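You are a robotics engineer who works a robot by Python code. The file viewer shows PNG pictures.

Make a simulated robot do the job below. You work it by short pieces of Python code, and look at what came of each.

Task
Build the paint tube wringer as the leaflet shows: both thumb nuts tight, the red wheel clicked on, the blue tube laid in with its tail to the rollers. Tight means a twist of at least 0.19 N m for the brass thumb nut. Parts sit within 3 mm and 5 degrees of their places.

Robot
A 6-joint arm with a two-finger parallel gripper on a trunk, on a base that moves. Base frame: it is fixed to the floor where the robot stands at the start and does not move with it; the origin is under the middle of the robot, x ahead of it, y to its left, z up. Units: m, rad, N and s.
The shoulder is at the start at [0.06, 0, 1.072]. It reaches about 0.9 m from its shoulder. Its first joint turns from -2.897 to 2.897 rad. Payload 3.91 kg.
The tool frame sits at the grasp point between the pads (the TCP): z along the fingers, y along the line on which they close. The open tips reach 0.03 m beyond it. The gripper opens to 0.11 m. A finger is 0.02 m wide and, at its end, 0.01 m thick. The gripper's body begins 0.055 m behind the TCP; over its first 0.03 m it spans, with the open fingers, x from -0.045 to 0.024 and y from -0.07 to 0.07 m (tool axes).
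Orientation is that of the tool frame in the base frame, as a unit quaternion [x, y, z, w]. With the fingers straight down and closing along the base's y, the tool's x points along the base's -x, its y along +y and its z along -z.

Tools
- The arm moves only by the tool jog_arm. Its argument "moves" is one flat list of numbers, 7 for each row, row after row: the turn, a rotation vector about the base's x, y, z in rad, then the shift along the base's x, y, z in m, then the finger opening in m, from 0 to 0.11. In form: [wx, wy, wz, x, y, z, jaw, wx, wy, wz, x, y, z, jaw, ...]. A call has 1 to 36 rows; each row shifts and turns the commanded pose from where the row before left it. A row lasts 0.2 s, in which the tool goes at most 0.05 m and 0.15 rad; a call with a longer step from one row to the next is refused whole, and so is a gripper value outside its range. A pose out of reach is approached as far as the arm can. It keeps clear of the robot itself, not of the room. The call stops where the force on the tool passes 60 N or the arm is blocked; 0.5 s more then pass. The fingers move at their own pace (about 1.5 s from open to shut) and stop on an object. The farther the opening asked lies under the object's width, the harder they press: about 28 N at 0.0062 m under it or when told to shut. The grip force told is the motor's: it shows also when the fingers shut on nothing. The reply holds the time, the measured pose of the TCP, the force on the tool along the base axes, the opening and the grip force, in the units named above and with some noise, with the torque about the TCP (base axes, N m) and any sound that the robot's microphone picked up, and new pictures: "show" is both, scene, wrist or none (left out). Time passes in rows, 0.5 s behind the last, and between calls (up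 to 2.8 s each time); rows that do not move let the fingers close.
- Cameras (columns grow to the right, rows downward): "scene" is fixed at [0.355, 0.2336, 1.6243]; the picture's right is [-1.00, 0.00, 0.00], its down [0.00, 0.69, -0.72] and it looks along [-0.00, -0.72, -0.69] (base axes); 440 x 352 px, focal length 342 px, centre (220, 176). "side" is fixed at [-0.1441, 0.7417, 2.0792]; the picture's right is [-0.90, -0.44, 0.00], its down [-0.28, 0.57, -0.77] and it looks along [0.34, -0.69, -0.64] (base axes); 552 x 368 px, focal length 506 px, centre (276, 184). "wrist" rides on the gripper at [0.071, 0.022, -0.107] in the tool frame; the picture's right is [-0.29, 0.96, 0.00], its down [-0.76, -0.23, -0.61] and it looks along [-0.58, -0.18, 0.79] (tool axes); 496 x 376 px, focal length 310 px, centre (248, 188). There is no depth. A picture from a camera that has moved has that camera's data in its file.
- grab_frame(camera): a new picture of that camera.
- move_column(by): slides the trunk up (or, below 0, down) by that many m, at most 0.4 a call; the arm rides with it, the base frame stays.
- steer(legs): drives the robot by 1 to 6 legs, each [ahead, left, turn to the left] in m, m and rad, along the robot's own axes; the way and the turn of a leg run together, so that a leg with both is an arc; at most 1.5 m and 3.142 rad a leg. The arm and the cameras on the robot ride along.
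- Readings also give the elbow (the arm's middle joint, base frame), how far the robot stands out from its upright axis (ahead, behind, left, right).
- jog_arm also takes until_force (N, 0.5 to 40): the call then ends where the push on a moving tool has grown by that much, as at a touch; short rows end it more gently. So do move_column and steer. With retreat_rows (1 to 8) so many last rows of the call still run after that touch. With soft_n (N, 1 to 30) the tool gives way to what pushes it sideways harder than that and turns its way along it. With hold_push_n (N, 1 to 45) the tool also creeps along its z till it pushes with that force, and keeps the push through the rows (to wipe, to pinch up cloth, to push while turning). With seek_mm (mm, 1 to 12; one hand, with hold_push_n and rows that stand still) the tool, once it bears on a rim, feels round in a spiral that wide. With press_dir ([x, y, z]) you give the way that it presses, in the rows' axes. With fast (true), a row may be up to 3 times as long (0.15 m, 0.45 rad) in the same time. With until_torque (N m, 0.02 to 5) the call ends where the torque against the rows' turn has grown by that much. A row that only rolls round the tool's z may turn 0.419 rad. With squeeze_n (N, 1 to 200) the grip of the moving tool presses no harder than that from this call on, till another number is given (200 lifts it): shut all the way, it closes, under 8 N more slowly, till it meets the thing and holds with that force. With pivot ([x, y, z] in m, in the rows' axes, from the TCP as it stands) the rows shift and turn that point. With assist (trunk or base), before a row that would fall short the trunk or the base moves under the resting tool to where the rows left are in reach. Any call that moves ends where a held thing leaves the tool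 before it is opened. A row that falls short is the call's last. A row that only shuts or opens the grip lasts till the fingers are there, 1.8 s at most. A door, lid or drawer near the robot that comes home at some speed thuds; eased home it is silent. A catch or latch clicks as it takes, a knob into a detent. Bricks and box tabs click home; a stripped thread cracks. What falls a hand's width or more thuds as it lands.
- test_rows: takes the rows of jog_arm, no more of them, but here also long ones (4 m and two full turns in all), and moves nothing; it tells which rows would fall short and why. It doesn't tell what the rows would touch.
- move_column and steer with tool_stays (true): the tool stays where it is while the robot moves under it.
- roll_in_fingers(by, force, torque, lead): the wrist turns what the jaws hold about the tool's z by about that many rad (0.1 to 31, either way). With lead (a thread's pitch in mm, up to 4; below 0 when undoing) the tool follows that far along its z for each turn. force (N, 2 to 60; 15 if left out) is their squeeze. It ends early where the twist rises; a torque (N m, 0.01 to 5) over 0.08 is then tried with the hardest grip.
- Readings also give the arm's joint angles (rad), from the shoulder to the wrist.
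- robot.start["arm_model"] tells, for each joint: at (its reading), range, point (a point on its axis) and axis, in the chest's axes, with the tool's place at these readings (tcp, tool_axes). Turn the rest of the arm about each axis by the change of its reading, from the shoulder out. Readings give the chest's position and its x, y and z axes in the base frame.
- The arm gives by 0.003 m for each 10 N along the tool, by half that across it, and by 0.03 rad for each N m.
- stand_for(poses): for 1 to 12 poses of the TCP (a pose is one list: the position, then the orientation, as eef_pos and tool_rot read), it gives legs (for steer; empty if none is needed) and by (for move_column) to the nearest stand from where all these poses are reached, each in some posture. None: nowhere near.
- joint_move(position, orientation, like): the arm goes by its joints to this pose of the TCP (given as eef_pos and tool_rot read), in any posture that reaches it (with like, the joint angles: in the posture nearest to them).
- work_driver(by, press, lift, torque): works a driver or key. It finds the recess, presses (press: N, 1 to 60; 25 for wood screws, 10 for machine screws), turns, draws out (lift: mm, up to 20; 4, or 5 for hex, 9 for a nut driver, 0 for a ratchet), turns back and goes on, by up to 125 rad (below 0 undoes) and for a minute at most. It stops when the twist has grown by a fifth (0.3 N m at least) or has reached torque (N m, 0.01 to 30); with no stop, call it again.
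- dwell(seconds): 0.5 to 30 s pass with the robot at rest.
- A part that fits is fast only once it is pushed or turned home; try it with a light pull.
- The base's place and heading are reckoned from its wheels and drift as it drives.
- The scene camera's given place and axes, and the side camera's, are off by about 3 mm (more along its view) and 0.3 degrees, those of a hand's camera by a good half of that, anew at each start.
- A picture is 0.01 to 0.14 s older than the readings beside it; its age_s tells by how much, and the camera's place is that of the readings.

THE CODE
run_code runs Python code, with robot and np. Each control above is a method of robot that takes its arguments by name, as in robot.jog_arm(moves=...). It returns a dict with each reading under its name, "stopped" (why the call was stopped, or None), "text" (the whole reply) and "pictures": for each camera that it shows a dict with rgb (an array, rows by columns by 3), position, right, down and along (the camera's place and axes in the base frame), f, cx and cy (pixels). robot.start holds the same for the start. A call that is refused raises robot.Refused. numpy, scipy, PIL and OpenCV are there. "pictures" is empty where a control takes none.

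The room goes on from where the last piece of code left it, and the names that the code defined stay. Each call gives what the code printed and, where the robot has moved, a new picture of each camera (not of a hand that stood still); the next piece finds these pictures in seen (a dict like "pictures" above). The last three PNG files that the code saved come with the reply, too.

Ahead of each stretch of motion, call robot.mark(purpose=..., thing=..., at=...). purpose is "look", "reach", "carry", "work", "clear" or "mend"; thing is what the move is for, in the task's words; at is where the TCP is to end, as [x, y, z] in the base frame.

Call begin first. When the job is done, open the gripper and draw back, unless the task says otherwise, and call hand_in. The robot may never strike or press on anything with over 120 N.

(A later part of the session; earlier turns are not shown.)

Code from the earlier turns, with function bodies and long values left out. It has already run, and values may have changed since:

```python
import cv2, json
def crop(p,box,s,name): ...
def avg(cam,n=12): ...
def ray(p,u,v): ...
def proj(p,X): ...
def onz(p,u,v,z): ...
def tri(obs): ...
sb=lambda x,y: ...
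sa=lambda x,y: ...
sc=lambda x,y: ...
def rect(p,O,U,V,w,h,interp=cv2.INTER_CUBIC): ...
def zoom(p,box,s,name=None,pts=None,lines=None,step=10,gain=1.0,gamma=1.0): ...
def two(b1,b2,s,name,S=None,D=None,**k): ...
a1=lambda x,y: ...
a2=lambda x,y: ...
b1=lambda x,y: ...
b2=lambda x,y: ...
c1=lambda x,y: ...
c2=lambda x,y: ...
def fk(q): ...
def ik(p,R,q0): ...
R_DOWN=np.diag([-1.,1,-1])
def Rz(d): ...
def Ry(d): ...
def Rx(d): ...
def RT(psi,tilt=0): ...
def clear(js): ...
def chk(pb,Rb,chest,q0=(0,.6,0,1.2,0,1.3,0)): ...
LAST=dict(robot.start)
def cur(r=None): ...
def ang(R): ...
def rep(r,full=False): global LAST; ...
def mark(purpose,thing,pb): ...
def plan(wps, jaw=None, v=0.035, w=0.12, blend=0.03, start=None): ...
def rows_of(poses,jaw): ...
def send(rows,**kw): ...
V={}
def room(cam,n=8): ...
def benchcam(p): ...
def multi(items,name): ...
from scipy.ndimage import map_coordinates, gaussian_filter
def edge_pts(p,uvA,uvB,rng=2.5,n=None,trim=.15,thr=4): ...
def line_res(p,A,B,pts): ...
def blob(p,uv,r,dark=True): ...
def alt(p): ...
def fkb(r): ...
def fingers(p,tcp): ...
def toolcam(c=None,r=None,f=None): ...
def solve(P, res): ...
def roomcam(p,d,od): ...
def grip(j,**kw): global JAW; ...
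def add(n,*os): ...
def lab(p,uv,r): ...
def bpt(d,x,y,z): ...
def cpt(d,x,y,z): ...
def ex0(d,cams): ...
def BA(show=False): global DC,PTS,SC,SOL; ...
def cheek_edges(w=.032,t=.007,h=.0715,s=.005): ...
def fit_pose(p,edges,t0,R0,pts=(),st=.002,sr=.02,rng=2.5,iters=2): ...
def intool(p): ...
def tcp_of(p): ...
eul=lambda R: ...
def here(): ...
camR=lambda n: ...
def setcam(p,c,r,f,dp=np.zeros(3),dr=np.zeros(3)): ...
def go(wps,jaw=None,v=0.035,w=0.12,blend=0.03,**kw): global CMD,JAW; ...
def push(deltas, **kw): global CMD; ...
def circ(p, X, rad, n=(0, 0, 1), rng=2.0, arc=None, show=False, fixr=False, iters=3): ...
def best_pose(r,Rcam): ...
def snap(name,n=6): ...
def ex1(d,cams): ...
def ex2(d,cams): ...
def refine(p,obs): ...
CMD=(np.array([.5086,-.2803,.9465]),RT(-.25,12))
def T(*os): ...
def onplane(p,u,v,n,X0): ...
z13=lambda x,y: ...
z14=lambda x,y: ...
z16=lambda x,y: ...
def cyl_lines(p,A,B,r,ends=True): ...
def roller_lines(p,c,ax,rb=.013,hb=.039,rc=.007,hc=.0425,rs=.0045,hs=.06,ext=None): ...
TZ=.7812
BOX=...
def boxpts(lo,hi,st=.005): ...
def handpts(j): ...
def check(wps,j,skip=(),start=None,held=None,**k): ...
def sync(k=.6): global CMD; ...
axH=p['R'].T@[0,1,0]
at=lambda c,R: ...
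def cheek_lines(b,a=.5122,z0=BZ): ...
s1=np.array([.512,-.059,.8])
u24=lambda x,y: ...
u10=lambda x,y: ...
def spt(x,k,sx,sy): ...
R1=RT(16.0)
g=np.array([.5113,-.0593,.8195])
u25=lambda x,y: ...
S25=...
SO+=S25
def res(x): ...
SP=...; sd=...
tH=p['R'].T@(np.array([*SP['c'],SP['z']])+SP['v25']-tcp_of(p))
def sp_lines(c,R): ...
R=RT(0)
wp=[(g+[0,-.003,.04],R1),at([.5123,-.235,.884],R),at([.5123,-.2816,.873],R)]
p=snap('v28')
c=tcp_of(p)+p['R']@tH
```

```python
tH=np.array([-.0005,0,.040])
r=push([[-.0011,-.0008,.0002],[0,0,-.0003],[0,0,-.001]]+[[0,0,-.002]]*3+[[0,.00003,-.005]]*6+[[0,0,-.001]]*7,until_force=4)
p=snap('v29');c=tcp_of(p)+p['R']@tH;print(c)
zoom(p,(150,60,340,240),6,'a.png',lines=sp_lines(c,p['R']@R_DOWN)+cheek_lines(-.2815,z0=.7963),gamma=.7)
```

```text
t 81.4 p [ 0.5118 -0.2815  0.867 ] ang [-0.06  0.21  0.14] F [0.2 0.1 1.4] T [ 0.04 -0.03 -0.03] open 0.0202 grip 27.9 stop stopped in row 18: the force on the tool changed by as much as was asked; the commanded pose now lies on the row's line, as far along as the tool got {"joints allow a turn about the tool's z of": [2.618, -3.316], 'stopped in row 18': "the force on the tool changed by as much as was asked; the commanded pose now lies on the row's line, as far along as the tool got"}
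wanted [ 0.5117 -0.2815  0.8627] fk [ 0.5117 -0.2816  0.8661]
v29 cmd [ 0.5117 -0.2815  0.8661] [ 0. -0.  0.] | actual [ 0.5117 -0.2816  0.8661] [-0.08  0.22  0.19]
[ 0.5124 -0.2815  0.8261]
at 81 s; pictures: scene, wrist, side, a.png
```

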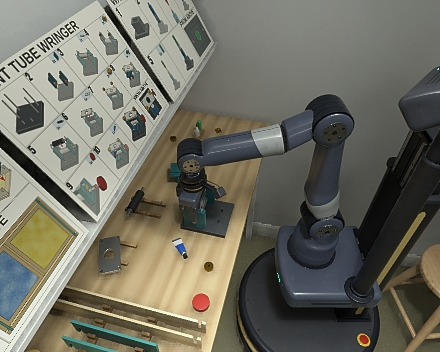

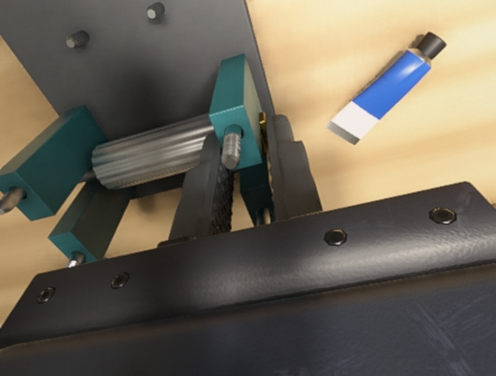

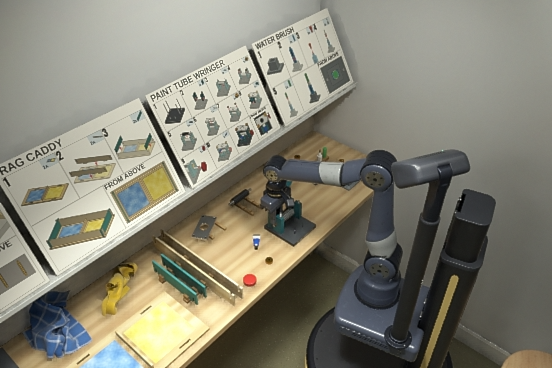

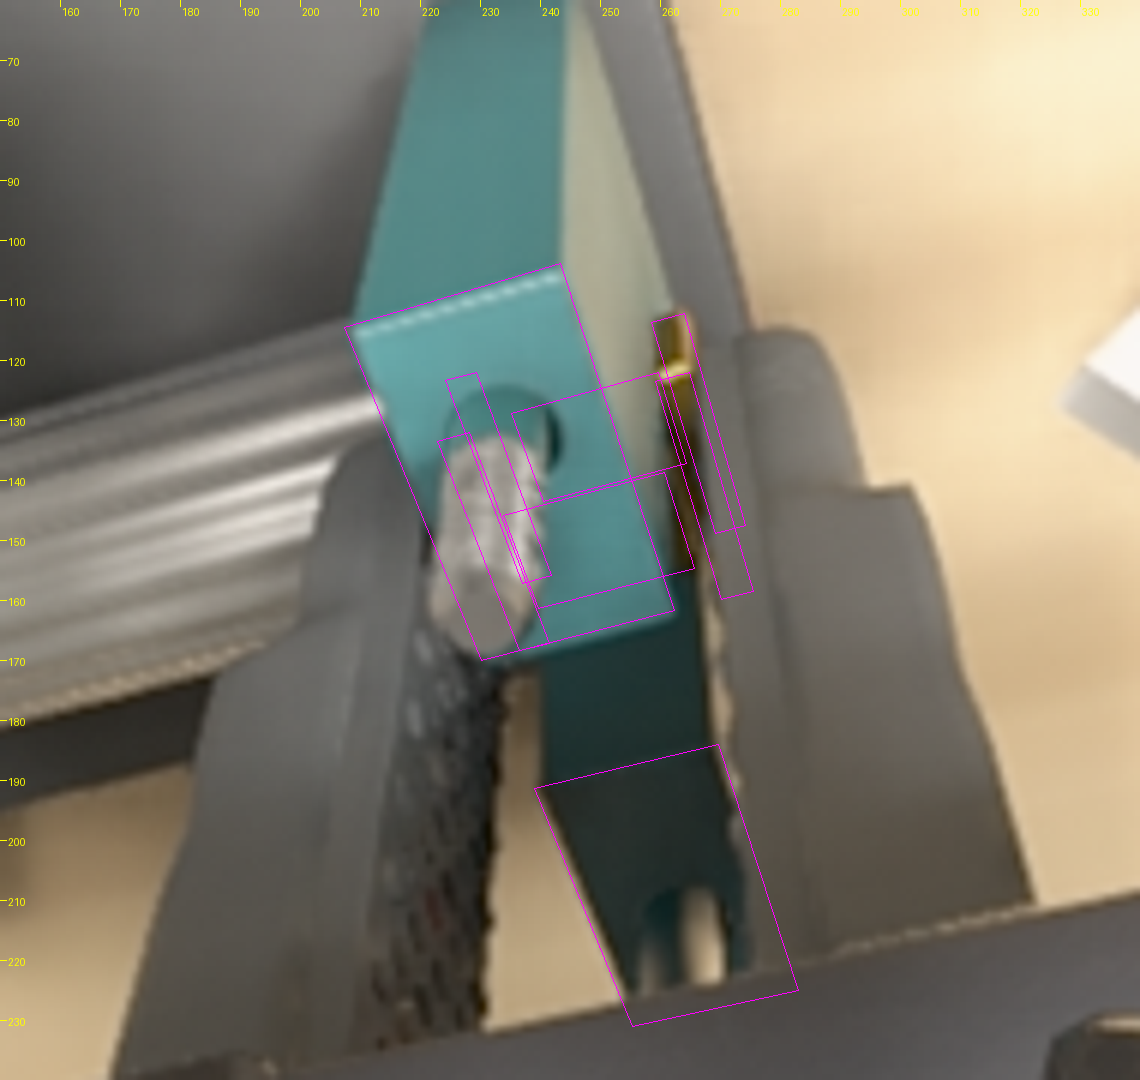

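```python
def sil_fit(cam,box,c0,yaws):
    img=cam['f64'][box[1]:box[3],box[0]:box[2],2];bg=np.median(img);obs=np.clip((bg-img)/(bg-np.percentile(img,3)),-.1,1);out=[]
    for yaw in yaws:
        best=(9e9,)
        for da in np.arange(-.003,.0031,.001):
          for db in np.arange(-.004,.0041,.001):
            m=np.zeros((obs.shape[0]*16,obs.shape[1]*16),np.uint8)
            for lo,hi in[([-.005,-.0065,0],[.005,.0065,.018]),([-.005,-.008,.003],[.005,.008,.015]),([-.0105,.0077,.003],[.0105,.0104,.0145]),([-.0105,-.0104,.003],[.0105,-.0077,.0145])]:
                W=boxpts(lo,hi,1)@Rz(yaw).T+c0+[da,db,0];cv2.fillConvexPoly(m,cv2.convexHull(((proj(cam,W)-box[:2])*16).astype(np.int32)),255)
            m=gaussian_filter(cv2.resize(m,obs.shape[::-1],interpolation=cv2.INTER_AREA)/255.,.4)
            best=min(best,(((m-obs)**2).sum(),yaw,da,db))
        out.append(best)
    return np.round(sorted(out)[:4],4)
print(sil_fit(SC,(211,123,226,138),np.array([.569,-.7703,.7805]),range(-90,90,10)))
s2=np.array([.569,-.7703,.8195]);R2=RT(-45)
wp=[(CMD[0]+[0,0,.065],CMD[1]),([.512,-.48,.93],RT(-20)),([.52,-.69,.885],R2),(s2+R2[:,0]*.035+[0,0,.016],R2)]
check(wp+[(s2,R2)],.036,blend=.02,v=.04)
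```

```text
[[  3.3691 -50.       0.001    0.    ]
 [  3.5002 -60.       0.       0.001 ]
 [  4.1694 -40.       0.       0.001 ]
 [  4.4809 -70.       0.       0.001 ]]
17 rows; near: {('fing', 'bench'): (0.0083, 17), ('fing', 'chL'): (0.0109, 0), ('fing', 'brushstand'): (0.0, 17), ('fing', 'holder'): (0.013900000000000001, 14), ('fing', 'stBR'): (0.014, 6), ('fing', 'stFL'): (0.0149, 3), ('fing', 'steel'): (0.0013, 0)}
 shelf mm [47, 46, 46, 48, 47, 47, 47, 47, 46, 45, 42, 41, 39, 37, 29, 28, 26, 27] q end [0.96 0.76 0.   0.91 0.   1.47 0.08]
at 81 s; pictures: none, as the robot has not moved
```

```python
print([PTS[k] for k in('w1','w2','w3','w4')])
BOX['brushstand']=([PTS['w2'][0]-.002,PTS['w3'][1],TZ],[PTS['w2'][0]+.025,PTS['w2'][1],.84])
s2=np.array([.5695,-.770,.8195]);R2=RT(-53)
wp=[(CMD[0]+[0,0,.065],CMD[1]),([.515,-.48,.93],RT(-20)),([.53,-.68,.885],R2),(s2+R2[:,0]*.03+[0,0,.017],R2)]
check(wp+[(s2,R2)],.032,blend=.02,v=.04)
mark('clear','brass spacer',wp[0][0])
r=grip(.032)
mark('reach','brass spacer',s2)
r=go(wp,blend=.02,v=.04)
p=snap('v30')
zoom(p,(210,110,330,210),10,'a.png',lines=sp_lines(np.array([.5695,-.770,.7805]),Rz(-53)),gamma=.8)
```

```text
[array([ 0.6274, -0.6645,  0.7778]), array([ 0.6275, -0.6644,  0.7902]), array([ 0.6278, -0.766 ,  0.7901]), array([ 0.6276, -0.7657,  0.7772])]
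17 rows; near: {('fing', 'bench'): (0.0083, 17), ('fing', 'chL'): (0.0089, 0), ('fing', 'stBR'): (0.0135, 6), ('fing', 'steel'): (0.0013, 0), ('body', 'shelf'): (0.0115, 13)}
 shelf mm [47, 46, 46, 47, 47, 46, 45, 45, 43, 40, 36, 33, 31, 27, 21, 21, 24, 26] q end [0.96 0.76 0.   0.91 0.   1.47 0.22]
t 81.9 p [ 0.512  -0.281   0.8665] ang [-0.06  0.21  0.14] F [ 0.3  0.1 -0.7] T [0.02 0.01 0.03] open 0.0322 grip 0.1 stop None {'mean force': [-0.37, 0.29, 0.29], "joints allow a turn about the tool's z of": [2.618, -3.316]}
t 86.2 p [ 0.5518 -0.746   0.8368] ang [-52.7    0.06  -0.1 ] F [ 0.1  0.3 -0.9] T [-0.    0.01  0.  ] open 0.0322 grip 0.1 stop None {"joints allow a turn about the tool's z of": [2.793, -3.142]}
v30 cmd [ 0.5514 -0.746   0.8365] [-53.  -0.   0.] | actual [ 0.5514 -0.7465  0.8354] [-52.73   0.    -0.13]
at 86 s; pictures: scene, wrist, side, a.png
```

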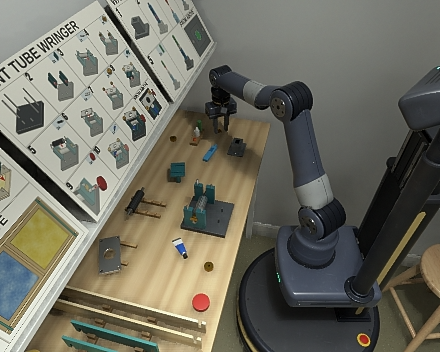

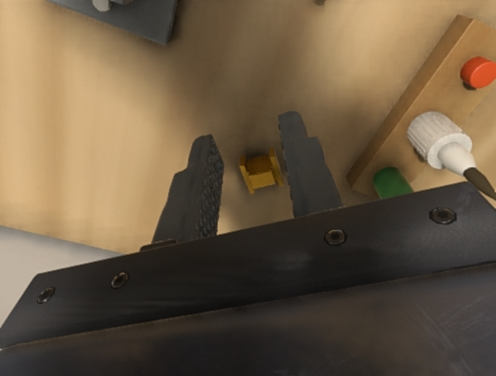

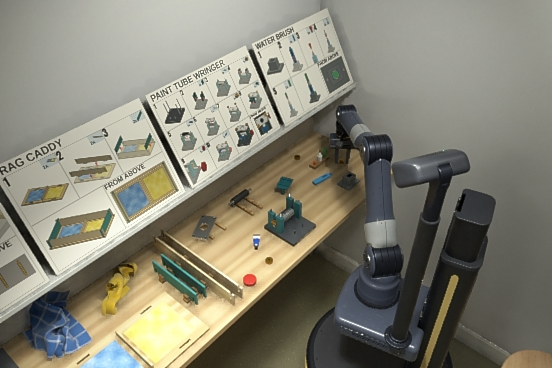

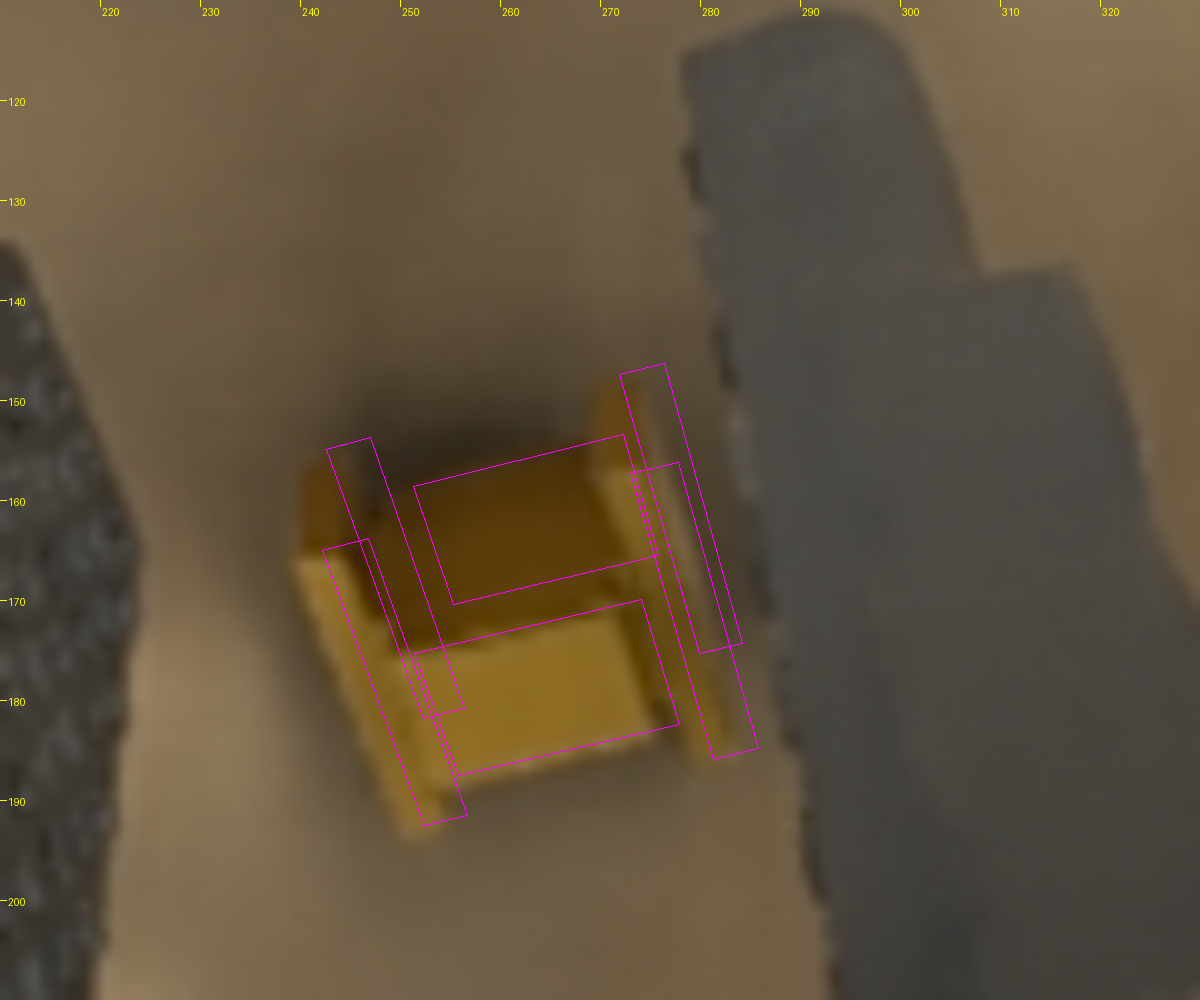

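```python
c0=np.array([.5695,-.770,.7805+.016]);c1_=onz(p,*(proj(p,c0)+[-2.7,1.3]),c0[2]);print(c1_)
sync()
g=np.array([*c1_[:2],.8195]);R2=RT(-52.7)
r=go([(g,R2)],v=.015)
snap('v31')
r=grip(0.0)
snap('v32')
L=sp_lines(np.array([-.0005,0,.040]),R_DOWN)
multi([(intool(V[n]),(215,105,280,175),7,dict(gamma=.8,lines=L)) for n in('v31','v32','v26')],'a.png')
```

```text
[ 0.5684 -0.7714  0.7965]
t 87.4 p [ 0.568  -0.7726  0.822 ] ang [-52.7   -0.1   -0.06] F [0.2 0.4 0. ] T [-0.03  0.01  0.01] open 0.0322 grip 0.2 stop None {"joints allow a turn about the tool's z of": [2.793, -3.142]}
v31 cmd [ 0.5684 -0.7714  0.8195] [-52.7  -0.    0. ] | actual [ 0.5676 -0.7724  0.8206] [-52.75  -0.1   -0.07]
t 88.2 p [ 0.568  -0.7724  0.8198] ang [-52.7   -0.1   -0.06] F [-0.1 -0.1  0.3] T [0.01 0.03 0.02] open 0.0201 grip 28.1 stop None {'mean force': [0.14, -0.23, 0.09], "joints allow a turn about the tool's z of": [2.793, -3.142]}
v32 cmd [ 0.5684 -0.7714  0.8195] [-52.7  -0.    0. ] | actual [ 0.5672 -0.7721  0.8188] [-52.71  -0.2   -0.09]
at 88 s; pictures: scene, wrist, side, a.png
```

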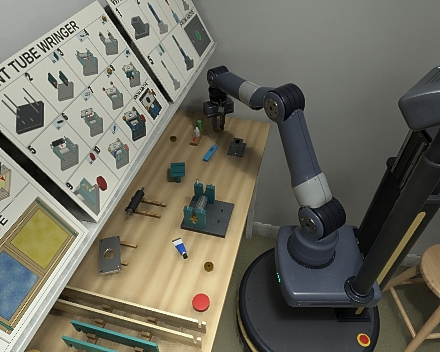

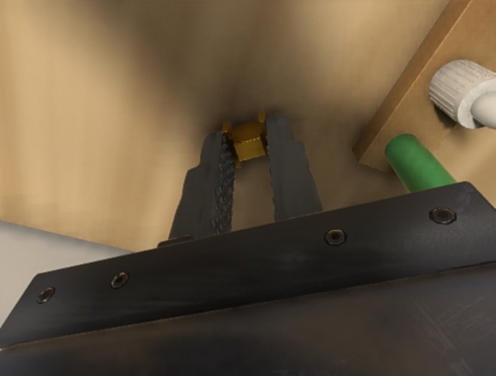

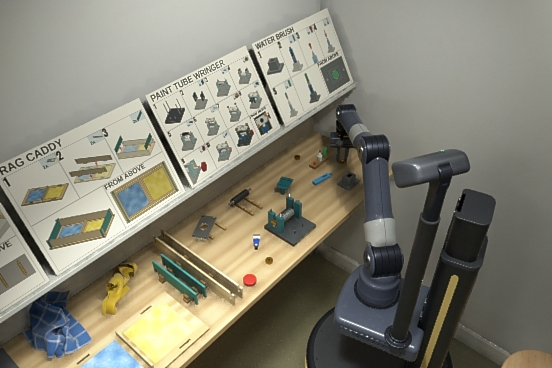

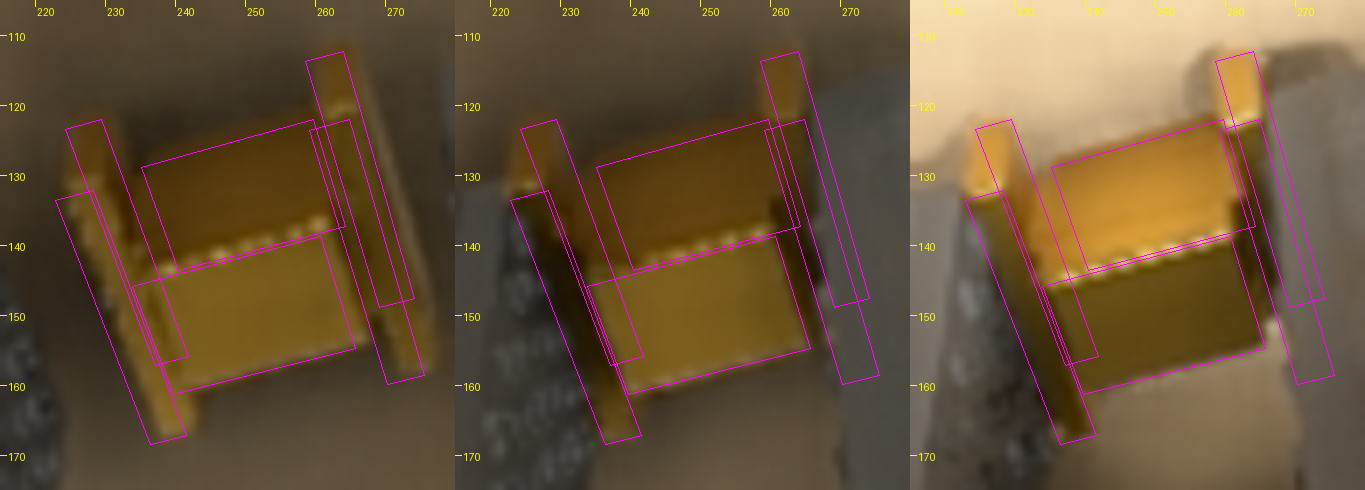

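```python
tH=np.array([.0005,0,.0388]);R=RT(0)
mark('carry','brass spacer',at([.5122,-.3817,.826],R)[0])
wp=[(g+[-.012,.012,.016],R2),([.52,-.66,.885],RT(-40)),at([.5122,-.43,.882],R),at([.5122,-.3817,.870],R)]
check(wp,.021,blend=.02,held=boxpts([-.011,-.011,-.018],[.011,.011,0])+tH)
r=go(wp,blend=.02)
p=snap('v33');c=tcp_of(p)+p['R']@tH;print(c)
zoom(p,(190,60,320,220),7,'a.png',lines=sp_lines(c,p['R']@R_DOWN)[:2]+cheek_lines(-.3817,z0=.7963),pts=[PTS[k+'top'] for k in('FR','BR')],gamma=.8)
zoom(p,(300,0,496,190),5,'b.png',lines=sp_lines(np.array([.5122,-.2815,.8258]),np.eye(3)),gamma=.8)
```

```text
14 rows; near: {('fing', 'bench'): (0.0083, 0), ('fing', 'chR'): (0.013300000000000001, 14), ('fing', 'stFR'): (0.009699999999999999, 13), ('fing', 'stBR'): (0.008400000000000001, 13), ('held', 'bench'): (0.0, 0), ('held', 'chR'): (0.004, 14), ('held', 'stFR'): (0.008, 13), ('held', 'stBR'): (0.0079, 13)}
 shelf mm [27, 22, 19, 21, 28, 37, 39, 40, 41, 42, 43, 45, 45, 45, 45] q end [0.18 0.18 0.   1.45 0.   1.51 0.07]
t 92.2 p [ 0.514  -0.3815  0.9104] ang [-0.06 -0.1  -0.13] F [ 0.1 -0.1 -0.6] T [0.   0.   0.01] open 0.0201 grip 28.0 stop None {"joints allow a turn about the tool's z of": [2.793, -2.967]}
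v33 cmd [ 0.5127 -0.3817  0.9088] [ 0. -0.  0.] | actual [ 0.5137 -0.3806  0.9115] [-0.1  -0.04 -0.07]
[ 0.5132 -0.3807  0.8727]
at 92 s; pictures: scene, wrist, side, a.png, b.png
```

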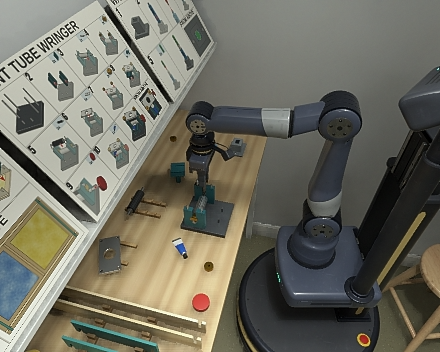

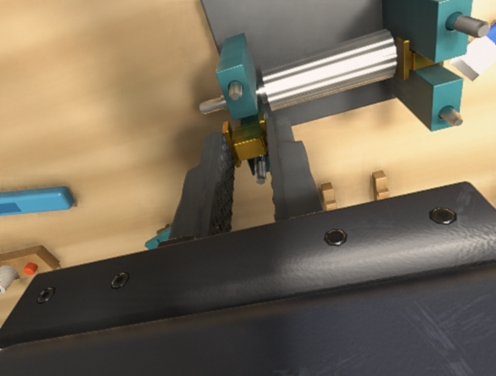

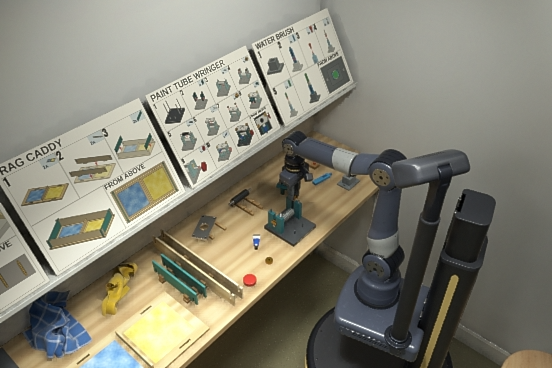

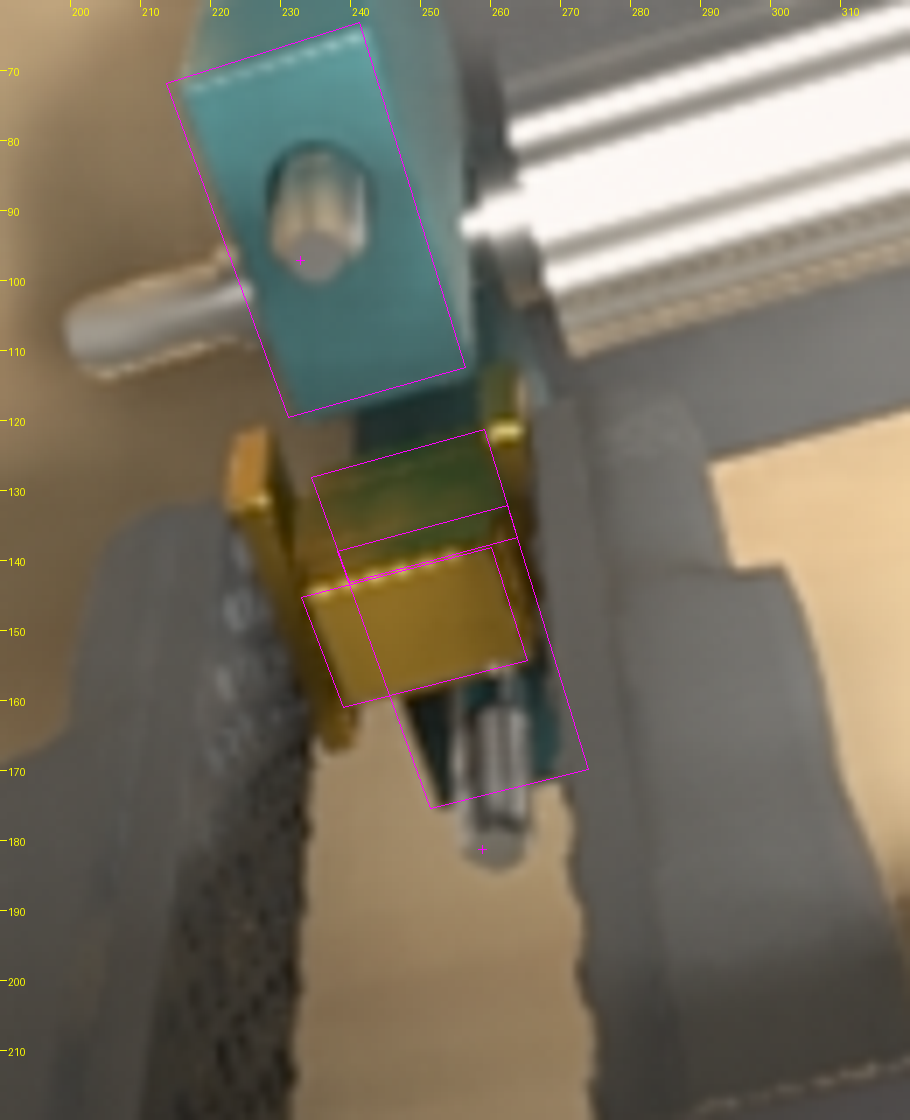

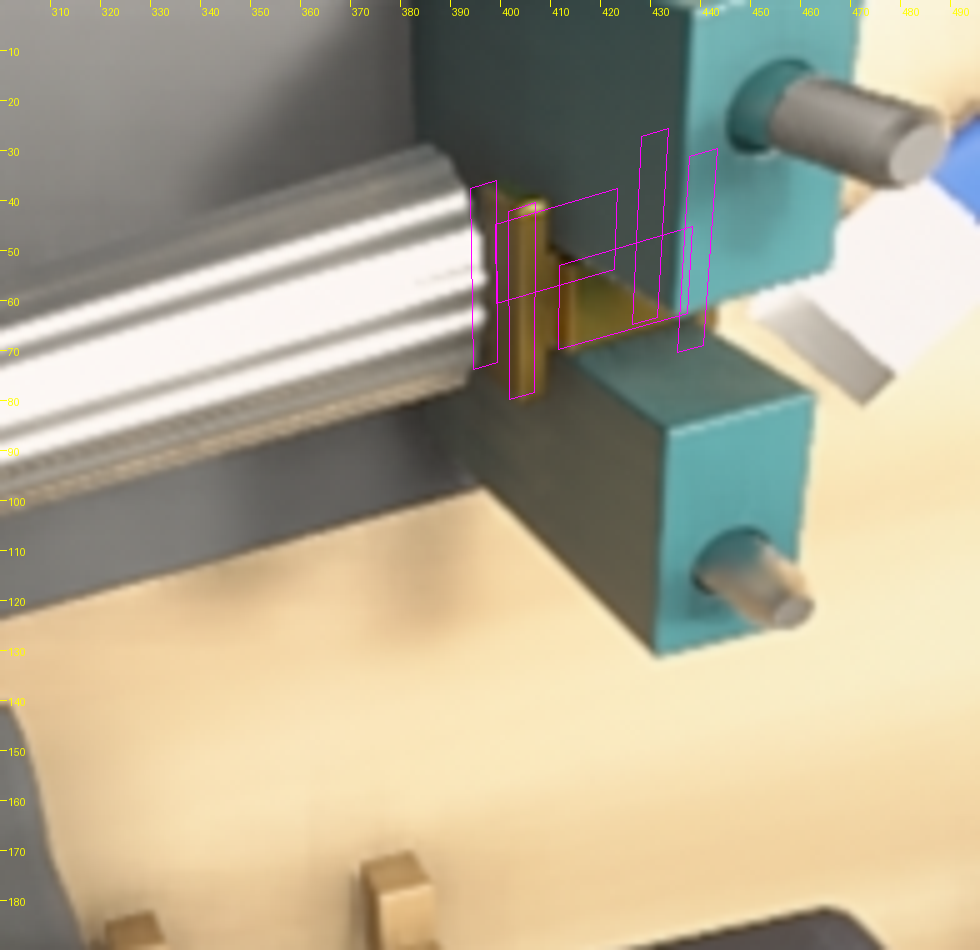

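```python
CMD=(CMD[0]+[0.0004,0,.0015],CMD[1])
r=push([[-.0006,-.0001,-.002]]+[[0,0,-.0015]]*4+[[0,0,-.003]]+[[0,0,-.005]]*6+[[0,0,-.001]]*8,until_force=4)
p=snap('v34');c=tcp_of(p)+p['R']@tH;print(c)
zoom(p,(150,60,340,240),6,'a.png',lines=sp_lines(c,p['R']@R_DOWN)[:2]+cheek_lines(-.3817,z0=.7963),gamma=.8)
```

```text
t 96.0 p [ 0.5138 -0.3822  0.867 ] ang [-0.06 -0.1  -0.13] F [-0.1  0.7  1.1] T [-0.01 -0.02 -0.02] open 0.0201 grip 27.8 stop stopped in row 17: the force on the tool changed by as much as was asked; the commanded pose now lies on the row's line, as far along as the tool got {"joints allow a turn about the tool's z of": [2.793, -2.967], 'stopped in row 17': "the force on the tool changed by as much as was asked; the commanded pose now lies on the row's line, as far along as the tool got"}
wanted [ 0.5125 -0.3818  0.8613] fk [ 0.5118 -0.3815  0.8661]
v34 cmd [ 0.5125 -0.3818  0.8661] [ 0. -0.  0.] | actual [ 0.5118 -0.3815  0.8661] [-0.08 -0.12 -0.1 ]
[ 0.5112 -0.3816  0.8273]
at 96 s; pictures: scene, wrist, side, a.png
```

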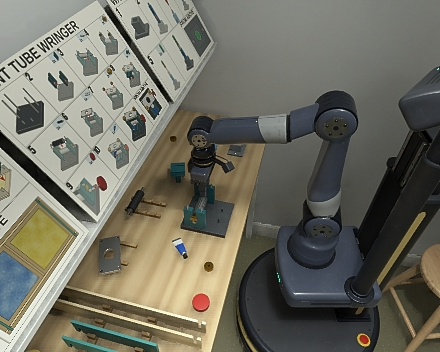

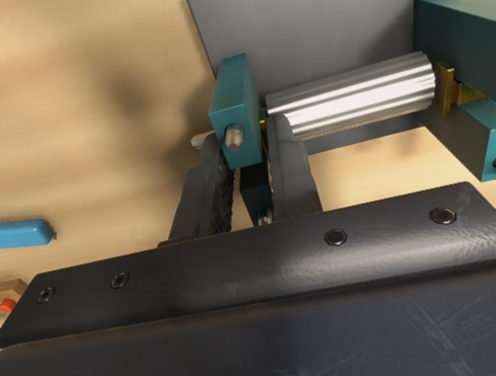

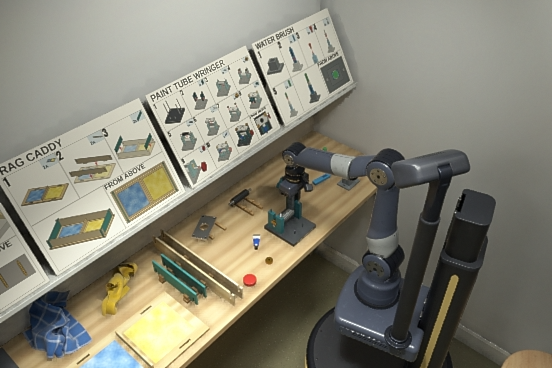

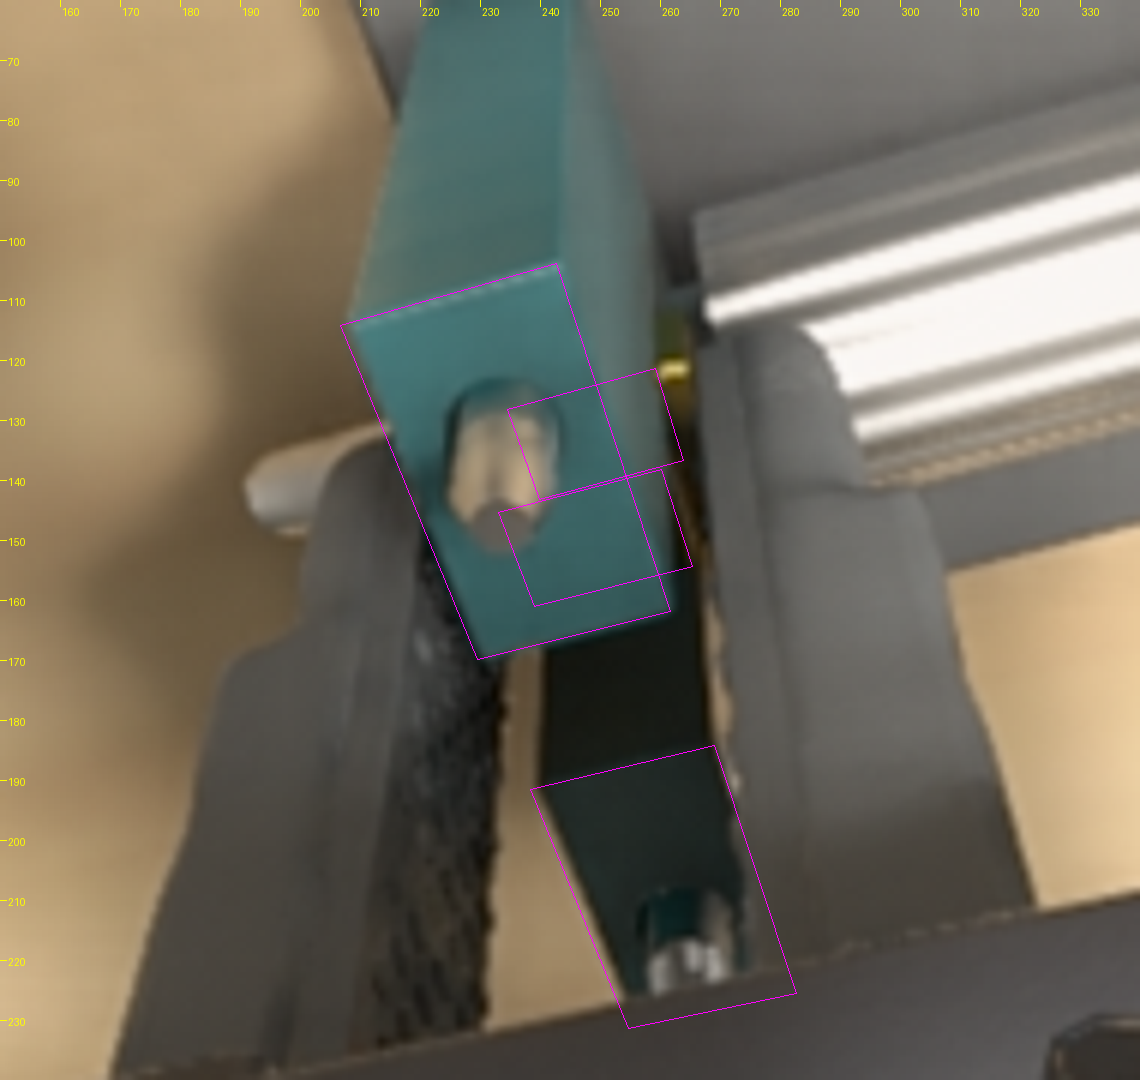

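```python
cb=np.array([.7218,-.3161,.806]);RL=dict(rb=.014,hb=.0375,hc=.0425,rs=.005,rc=.008)
multi([(V[n],(295,0,400,205),5,dict(lines=roller_lines(V[n],cb,[0,1,0],**RL),step=20,gamma=.6)) for n in('v18','v20')],'a.png')
Rk=Ry(-35)@RT(-90);g=cb-Rk[:,2]*.0235
Rpre=Ry(-42)@RT(-90)
wp=[(CMD[0]+[0,0,.068],CMD[1]),([.57,-.33,.935],Ry(-32)@RT(-70)),([.63,-.3161,.885],Rpre),(cb-Rpre[:,2]*.05,Rpre)]
check(wp+[(g,Rk)],.036,blend=.02)
```

```text
21 rows; near: {('fing', 'bench'): (0.0034, 21), ('fing', 'chR'): (0.0109, 0), ('fing', 'stBR'): (0.0103, 8), ('fing', 'steel'): (0.0013, 0), ('body', 'chL'): (0.013300000000000001, 18), ('body', 'stBL'): (0.0096, 17)}
 shelf mm [46, 45, 45, 47, 51, 53, 55, 58, 60, 62, 64, 66, 68, 69, 69, 67, 68, 71, 63, 60, 52, 47] q end [ 0.05  0.5   0.    1.41 -0.19  0.63  1.89]
at 96 s; pictures: a.png
```

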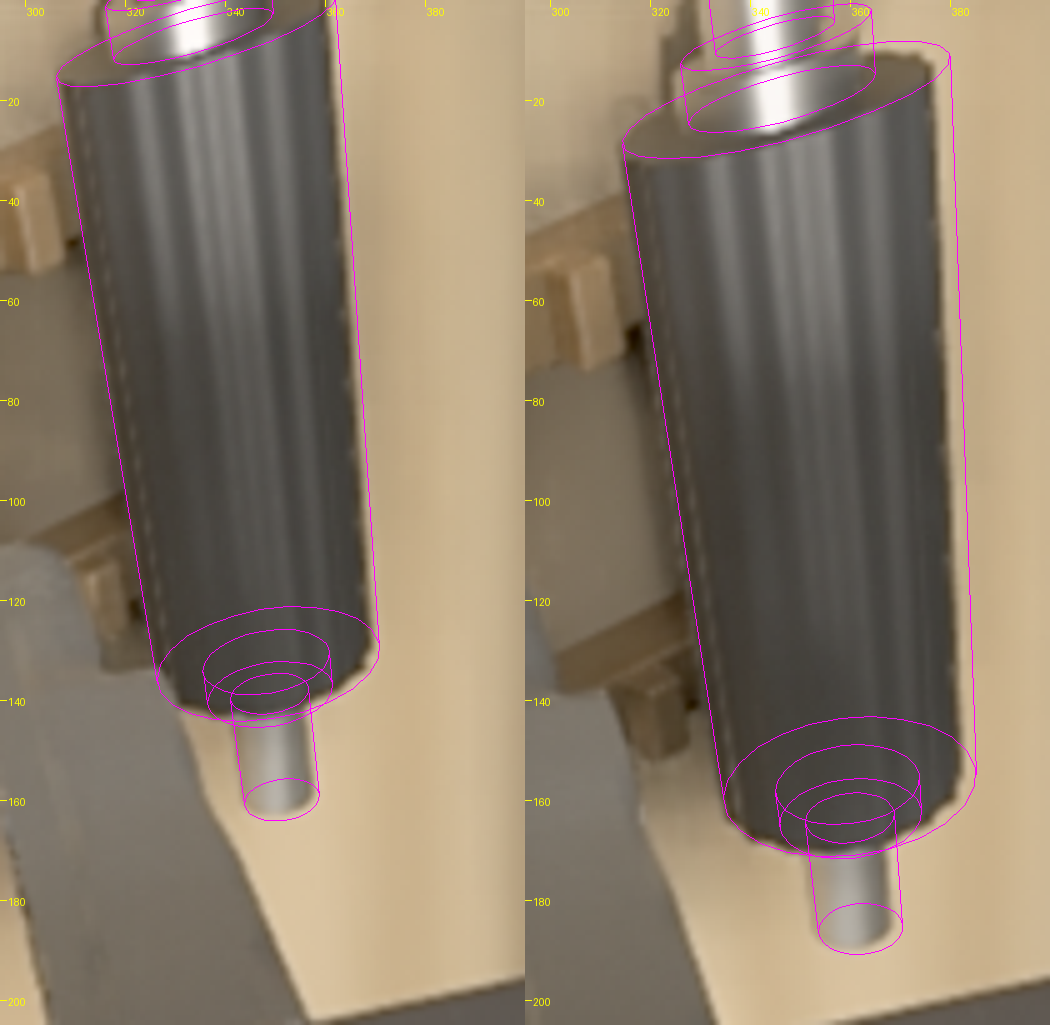

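```python
cb=np.array([.7212,-.316,.8058])
Rk=Ry(-31)@RT(-90);g=cb-Rk[:,2]*.0235
Rpre=Ry(-37)@RT(-90)
wp=[(CMD[0]+[0,0,.07],CMD[1]),([.57,-.33,.937],Ry(-30)@RT(-70)),([.635,-.317,.89],Rpre),(cb-Rpre[:,2]*.05,Rpre)]
check(wp+[(g,Rk)],.037,blend=.02)
mark('clear','brass spacer',wp[0][0])
r=grip(.037)
mark('reach','black roller',g)
r=go(wp,blend=.02)
p=snap('v35')
zoom(p,(150,0,350,240),4,'a.png',lines=roller_lines(p,cb,[0,1,0],**RL),step=20,gamma=.7)
```

```text
21 rows; near: {('fing', 'bench'): (0.0043, 21), ('fing', 'chR'): (0.0114, 0), ('fing', 'stBR'): (0.0125, 8), ('fing', 'steel'): (0.0013, 0)}
 shelf mm [46, 45, 45, 47, 50, 52, 54, 55, 57, 59, 60, 62, 63, 64, 64, 58, 53, 49, 41, 39, 38, 36] q end [ 0.06  0.53  0.    1.35 -0.15  0.73  1.85]
t 96.6 p [ 0.5112 -0.3823  0.8663] ang [-0.06 -0.1  -0.13] F [-1.1 -0.1 -0.1] T [ 0.01 -0.04 -0.01] open 0.0372 grip 0.0 stop None {'mean force': [-0.32, 0.13, 0.44], "joints allow a turn about the tool's z of": [2.793, -2.967]}
t 101.1 p [ 0.6912 -0.3193  0.8475] ang [-90.     0.    37.05] F [-0.6 -0.8 -0.2] T [ 0.05 -0.02  0.03] open 0.0372 grip 0.0 stop None {"joints allow a turn about the tool's z of": [1.047, -4.887]}
v35 cmd [ 0.6911 -0.316   0.8457] [-90.  -0.  37.] | actual [ 0.6899 -0.3174  0.8465] [-90.05   0.02  37.1 ]
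at 101 s; pictures: scene, wrist, side, a.png
```

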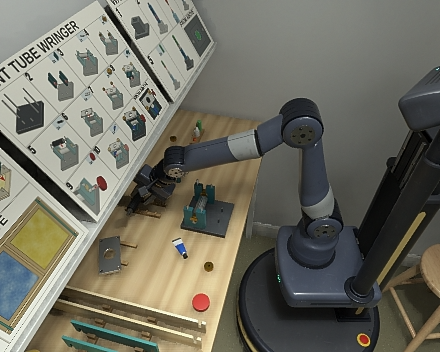

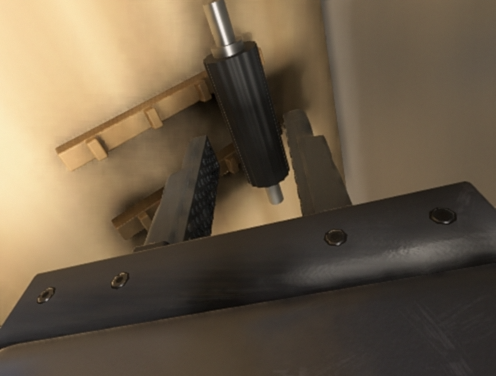

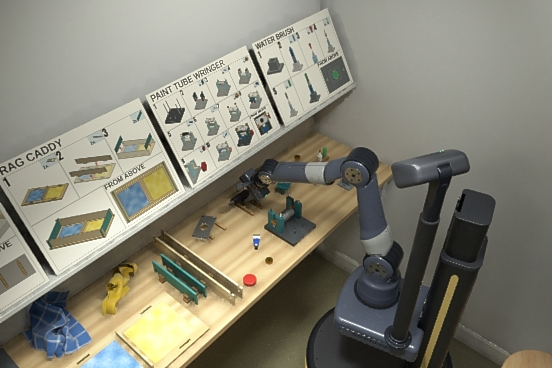

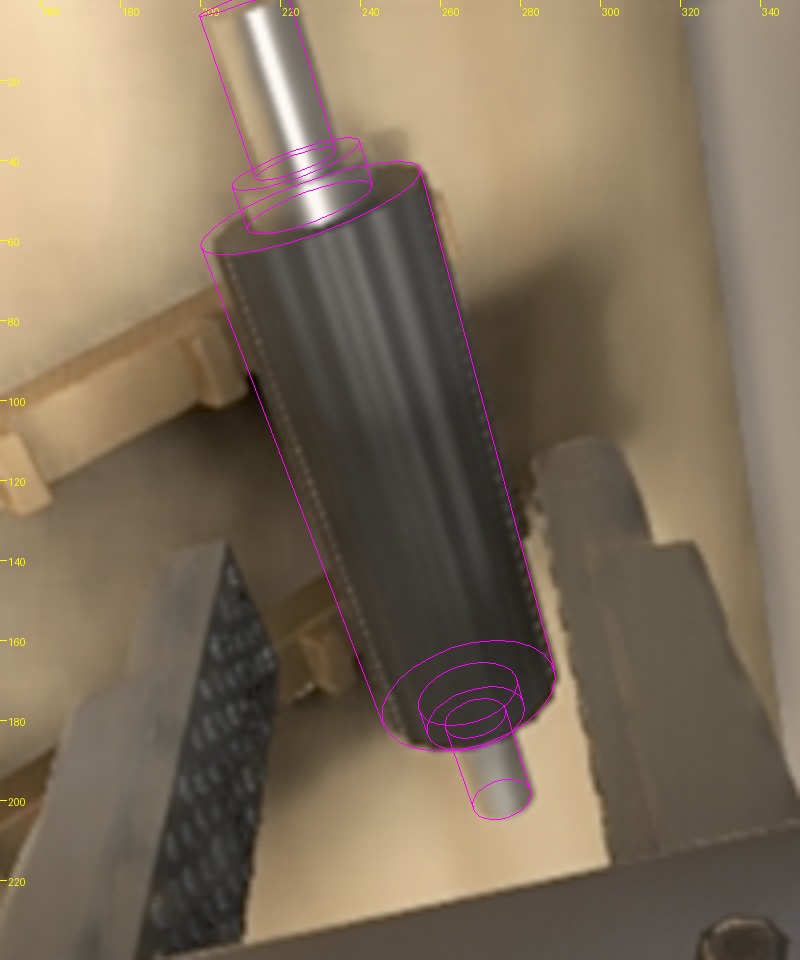

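```python
sync(.5)
cb=np.array([.7216,-.3162,.806]);g=cb-Rk[:,2]*.023
r=go([(g,Rk)],v=.015)
r=grip(0.0)
p=snap('v36')
tH=p['R'].T@(cb-tcp_of(p));print(tH);tH[1]=0
assert .025<LAST['opening']<.029
Rp=Ry(-22)@RT(-90)
mark('carry','black roller',at([.5122,-.3317,.849],Rp)[0])
wp=[at(cb+[-.008,0,.02],Ry(-35)@RT(-90)),at([.65,-.322,.862],Ry(-35)@RT(-90)),at([.57,-.3317,.908],Ry(-27)@RT(-90)),at([.5122,-.3317,.908],Rp),at([.5122,-.3317,.879],Rp)]
held=np.vstack([boxpts([-.06,-.005,-.005],[.06,.005,.005]),boxpts([-.038,-.012,-.012],[.038,.012,.012])])+tH
check(wp,.028,held=held,blend=.015,v=.028)
```

```text
t 102.3 p [ 0.7105 -0.317   0.8256] ang [-90.15   0.08  31.35] F [-0.9 -0.5 -0.4] T [ 0.   -0.01  0.02] open 0.0372 grip 0.1 stop None {"joints allow a turn about the tool's z of": [1.047, -4.712]}
t 102.9 p [ 0.7106 -0.3171  0.8258] ang [-90.16   0.1   31.2 ] F [0.1 0.4 1.2] T [-0.04 -0.02  0.01] open 0.027 grip 27.7 stop None {'mean force': [0.18, 0.24, 0.34], "joints allow a turn about the tool's z of": [1.047, -4.712]}
v36 cmd [ 0.7098 -0.3162  0.8257] [-90.   0.  31.] | actual [ 0.71   -0.3155  0.8274] [-90.05   0.09  31.21]
[-0.0007 -0.0012  0.0243]
12 rows; near: {('fing', 'bench'): (0.0064, 0), ('body', 'stBR'): (0.0129, 5), ('held', 'bench'): (0.0072, 0), ('held', 'chR'): (0.005, 12), ('held', 'chL'): (0.0050999999999999995, 12), ('held', 'stFR'): (0.0104, 12), ('held', 'stBR'): (0.0095, 9), ('held', 'stFL'): (0.009699999999999999, 12), ('held', 'stBL'): (0.009699999999999999, 12)}
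 shelf mm [36, 34, 30, 31, 40, 48, 54, 62, 73, 91, 109, 118, 121] q end [-0.01 -0.02  0.    1.73 -0.11  1.07  1.86]
at 103 s; pictures: scene, wrist, side
```

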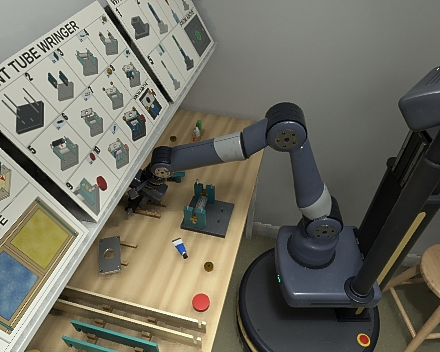

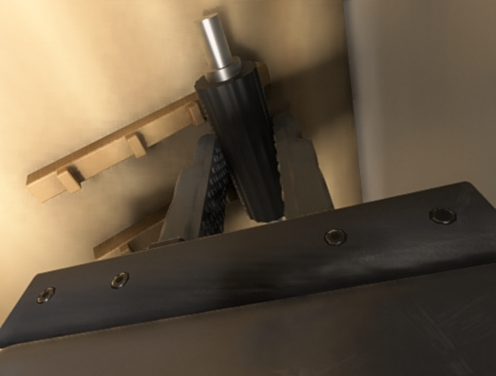

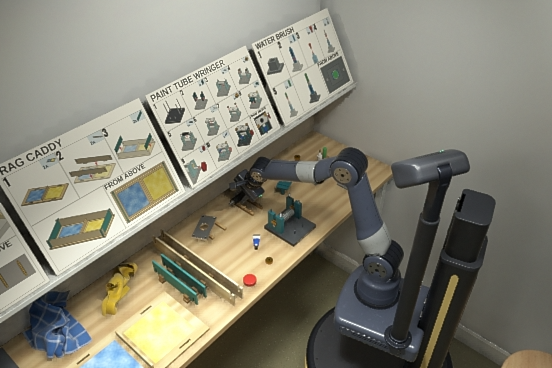

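```python
r=go(wp,blend=.015,v=.028)
p=snap('v37');c=tcp_of(p)+p['R']@tH;print(c,p['R']@axH)
zoom(p,(110,0,310,235),6,'a.png',lines=roller_lines(p,c,p['R']@[1,0,-.0016],**RL)+cheek_lines(-.2817,z0=.7963),pts=[PTS[k+'top'] for k in('FL','FR','BL','BR')],step=20,gamma=.8)
```

```text
t 105.7 p [ 0.5044 -0.334   0.9026] ang [-89.91  -0.11  22.  ] F [-1.  -0.2 -0.3] T [-0.04 -0.    0.02] open 0.027 grip 28.0 stop None {"joints allow a turn about the tool's z of": [1.047, -4.887]}
v37 cmd [ 0.5031 -0.331   0.9015] [-90.  -0.  22.] | actual [ 0.503  -0.3324  0.9031] [-89.95  -0.07  21.94]
[ 0.5121 -0.333   0.8806] [-0.0032  1.      0.0062]
at 106 s; pictures: scene, wrist, side, a.png
```

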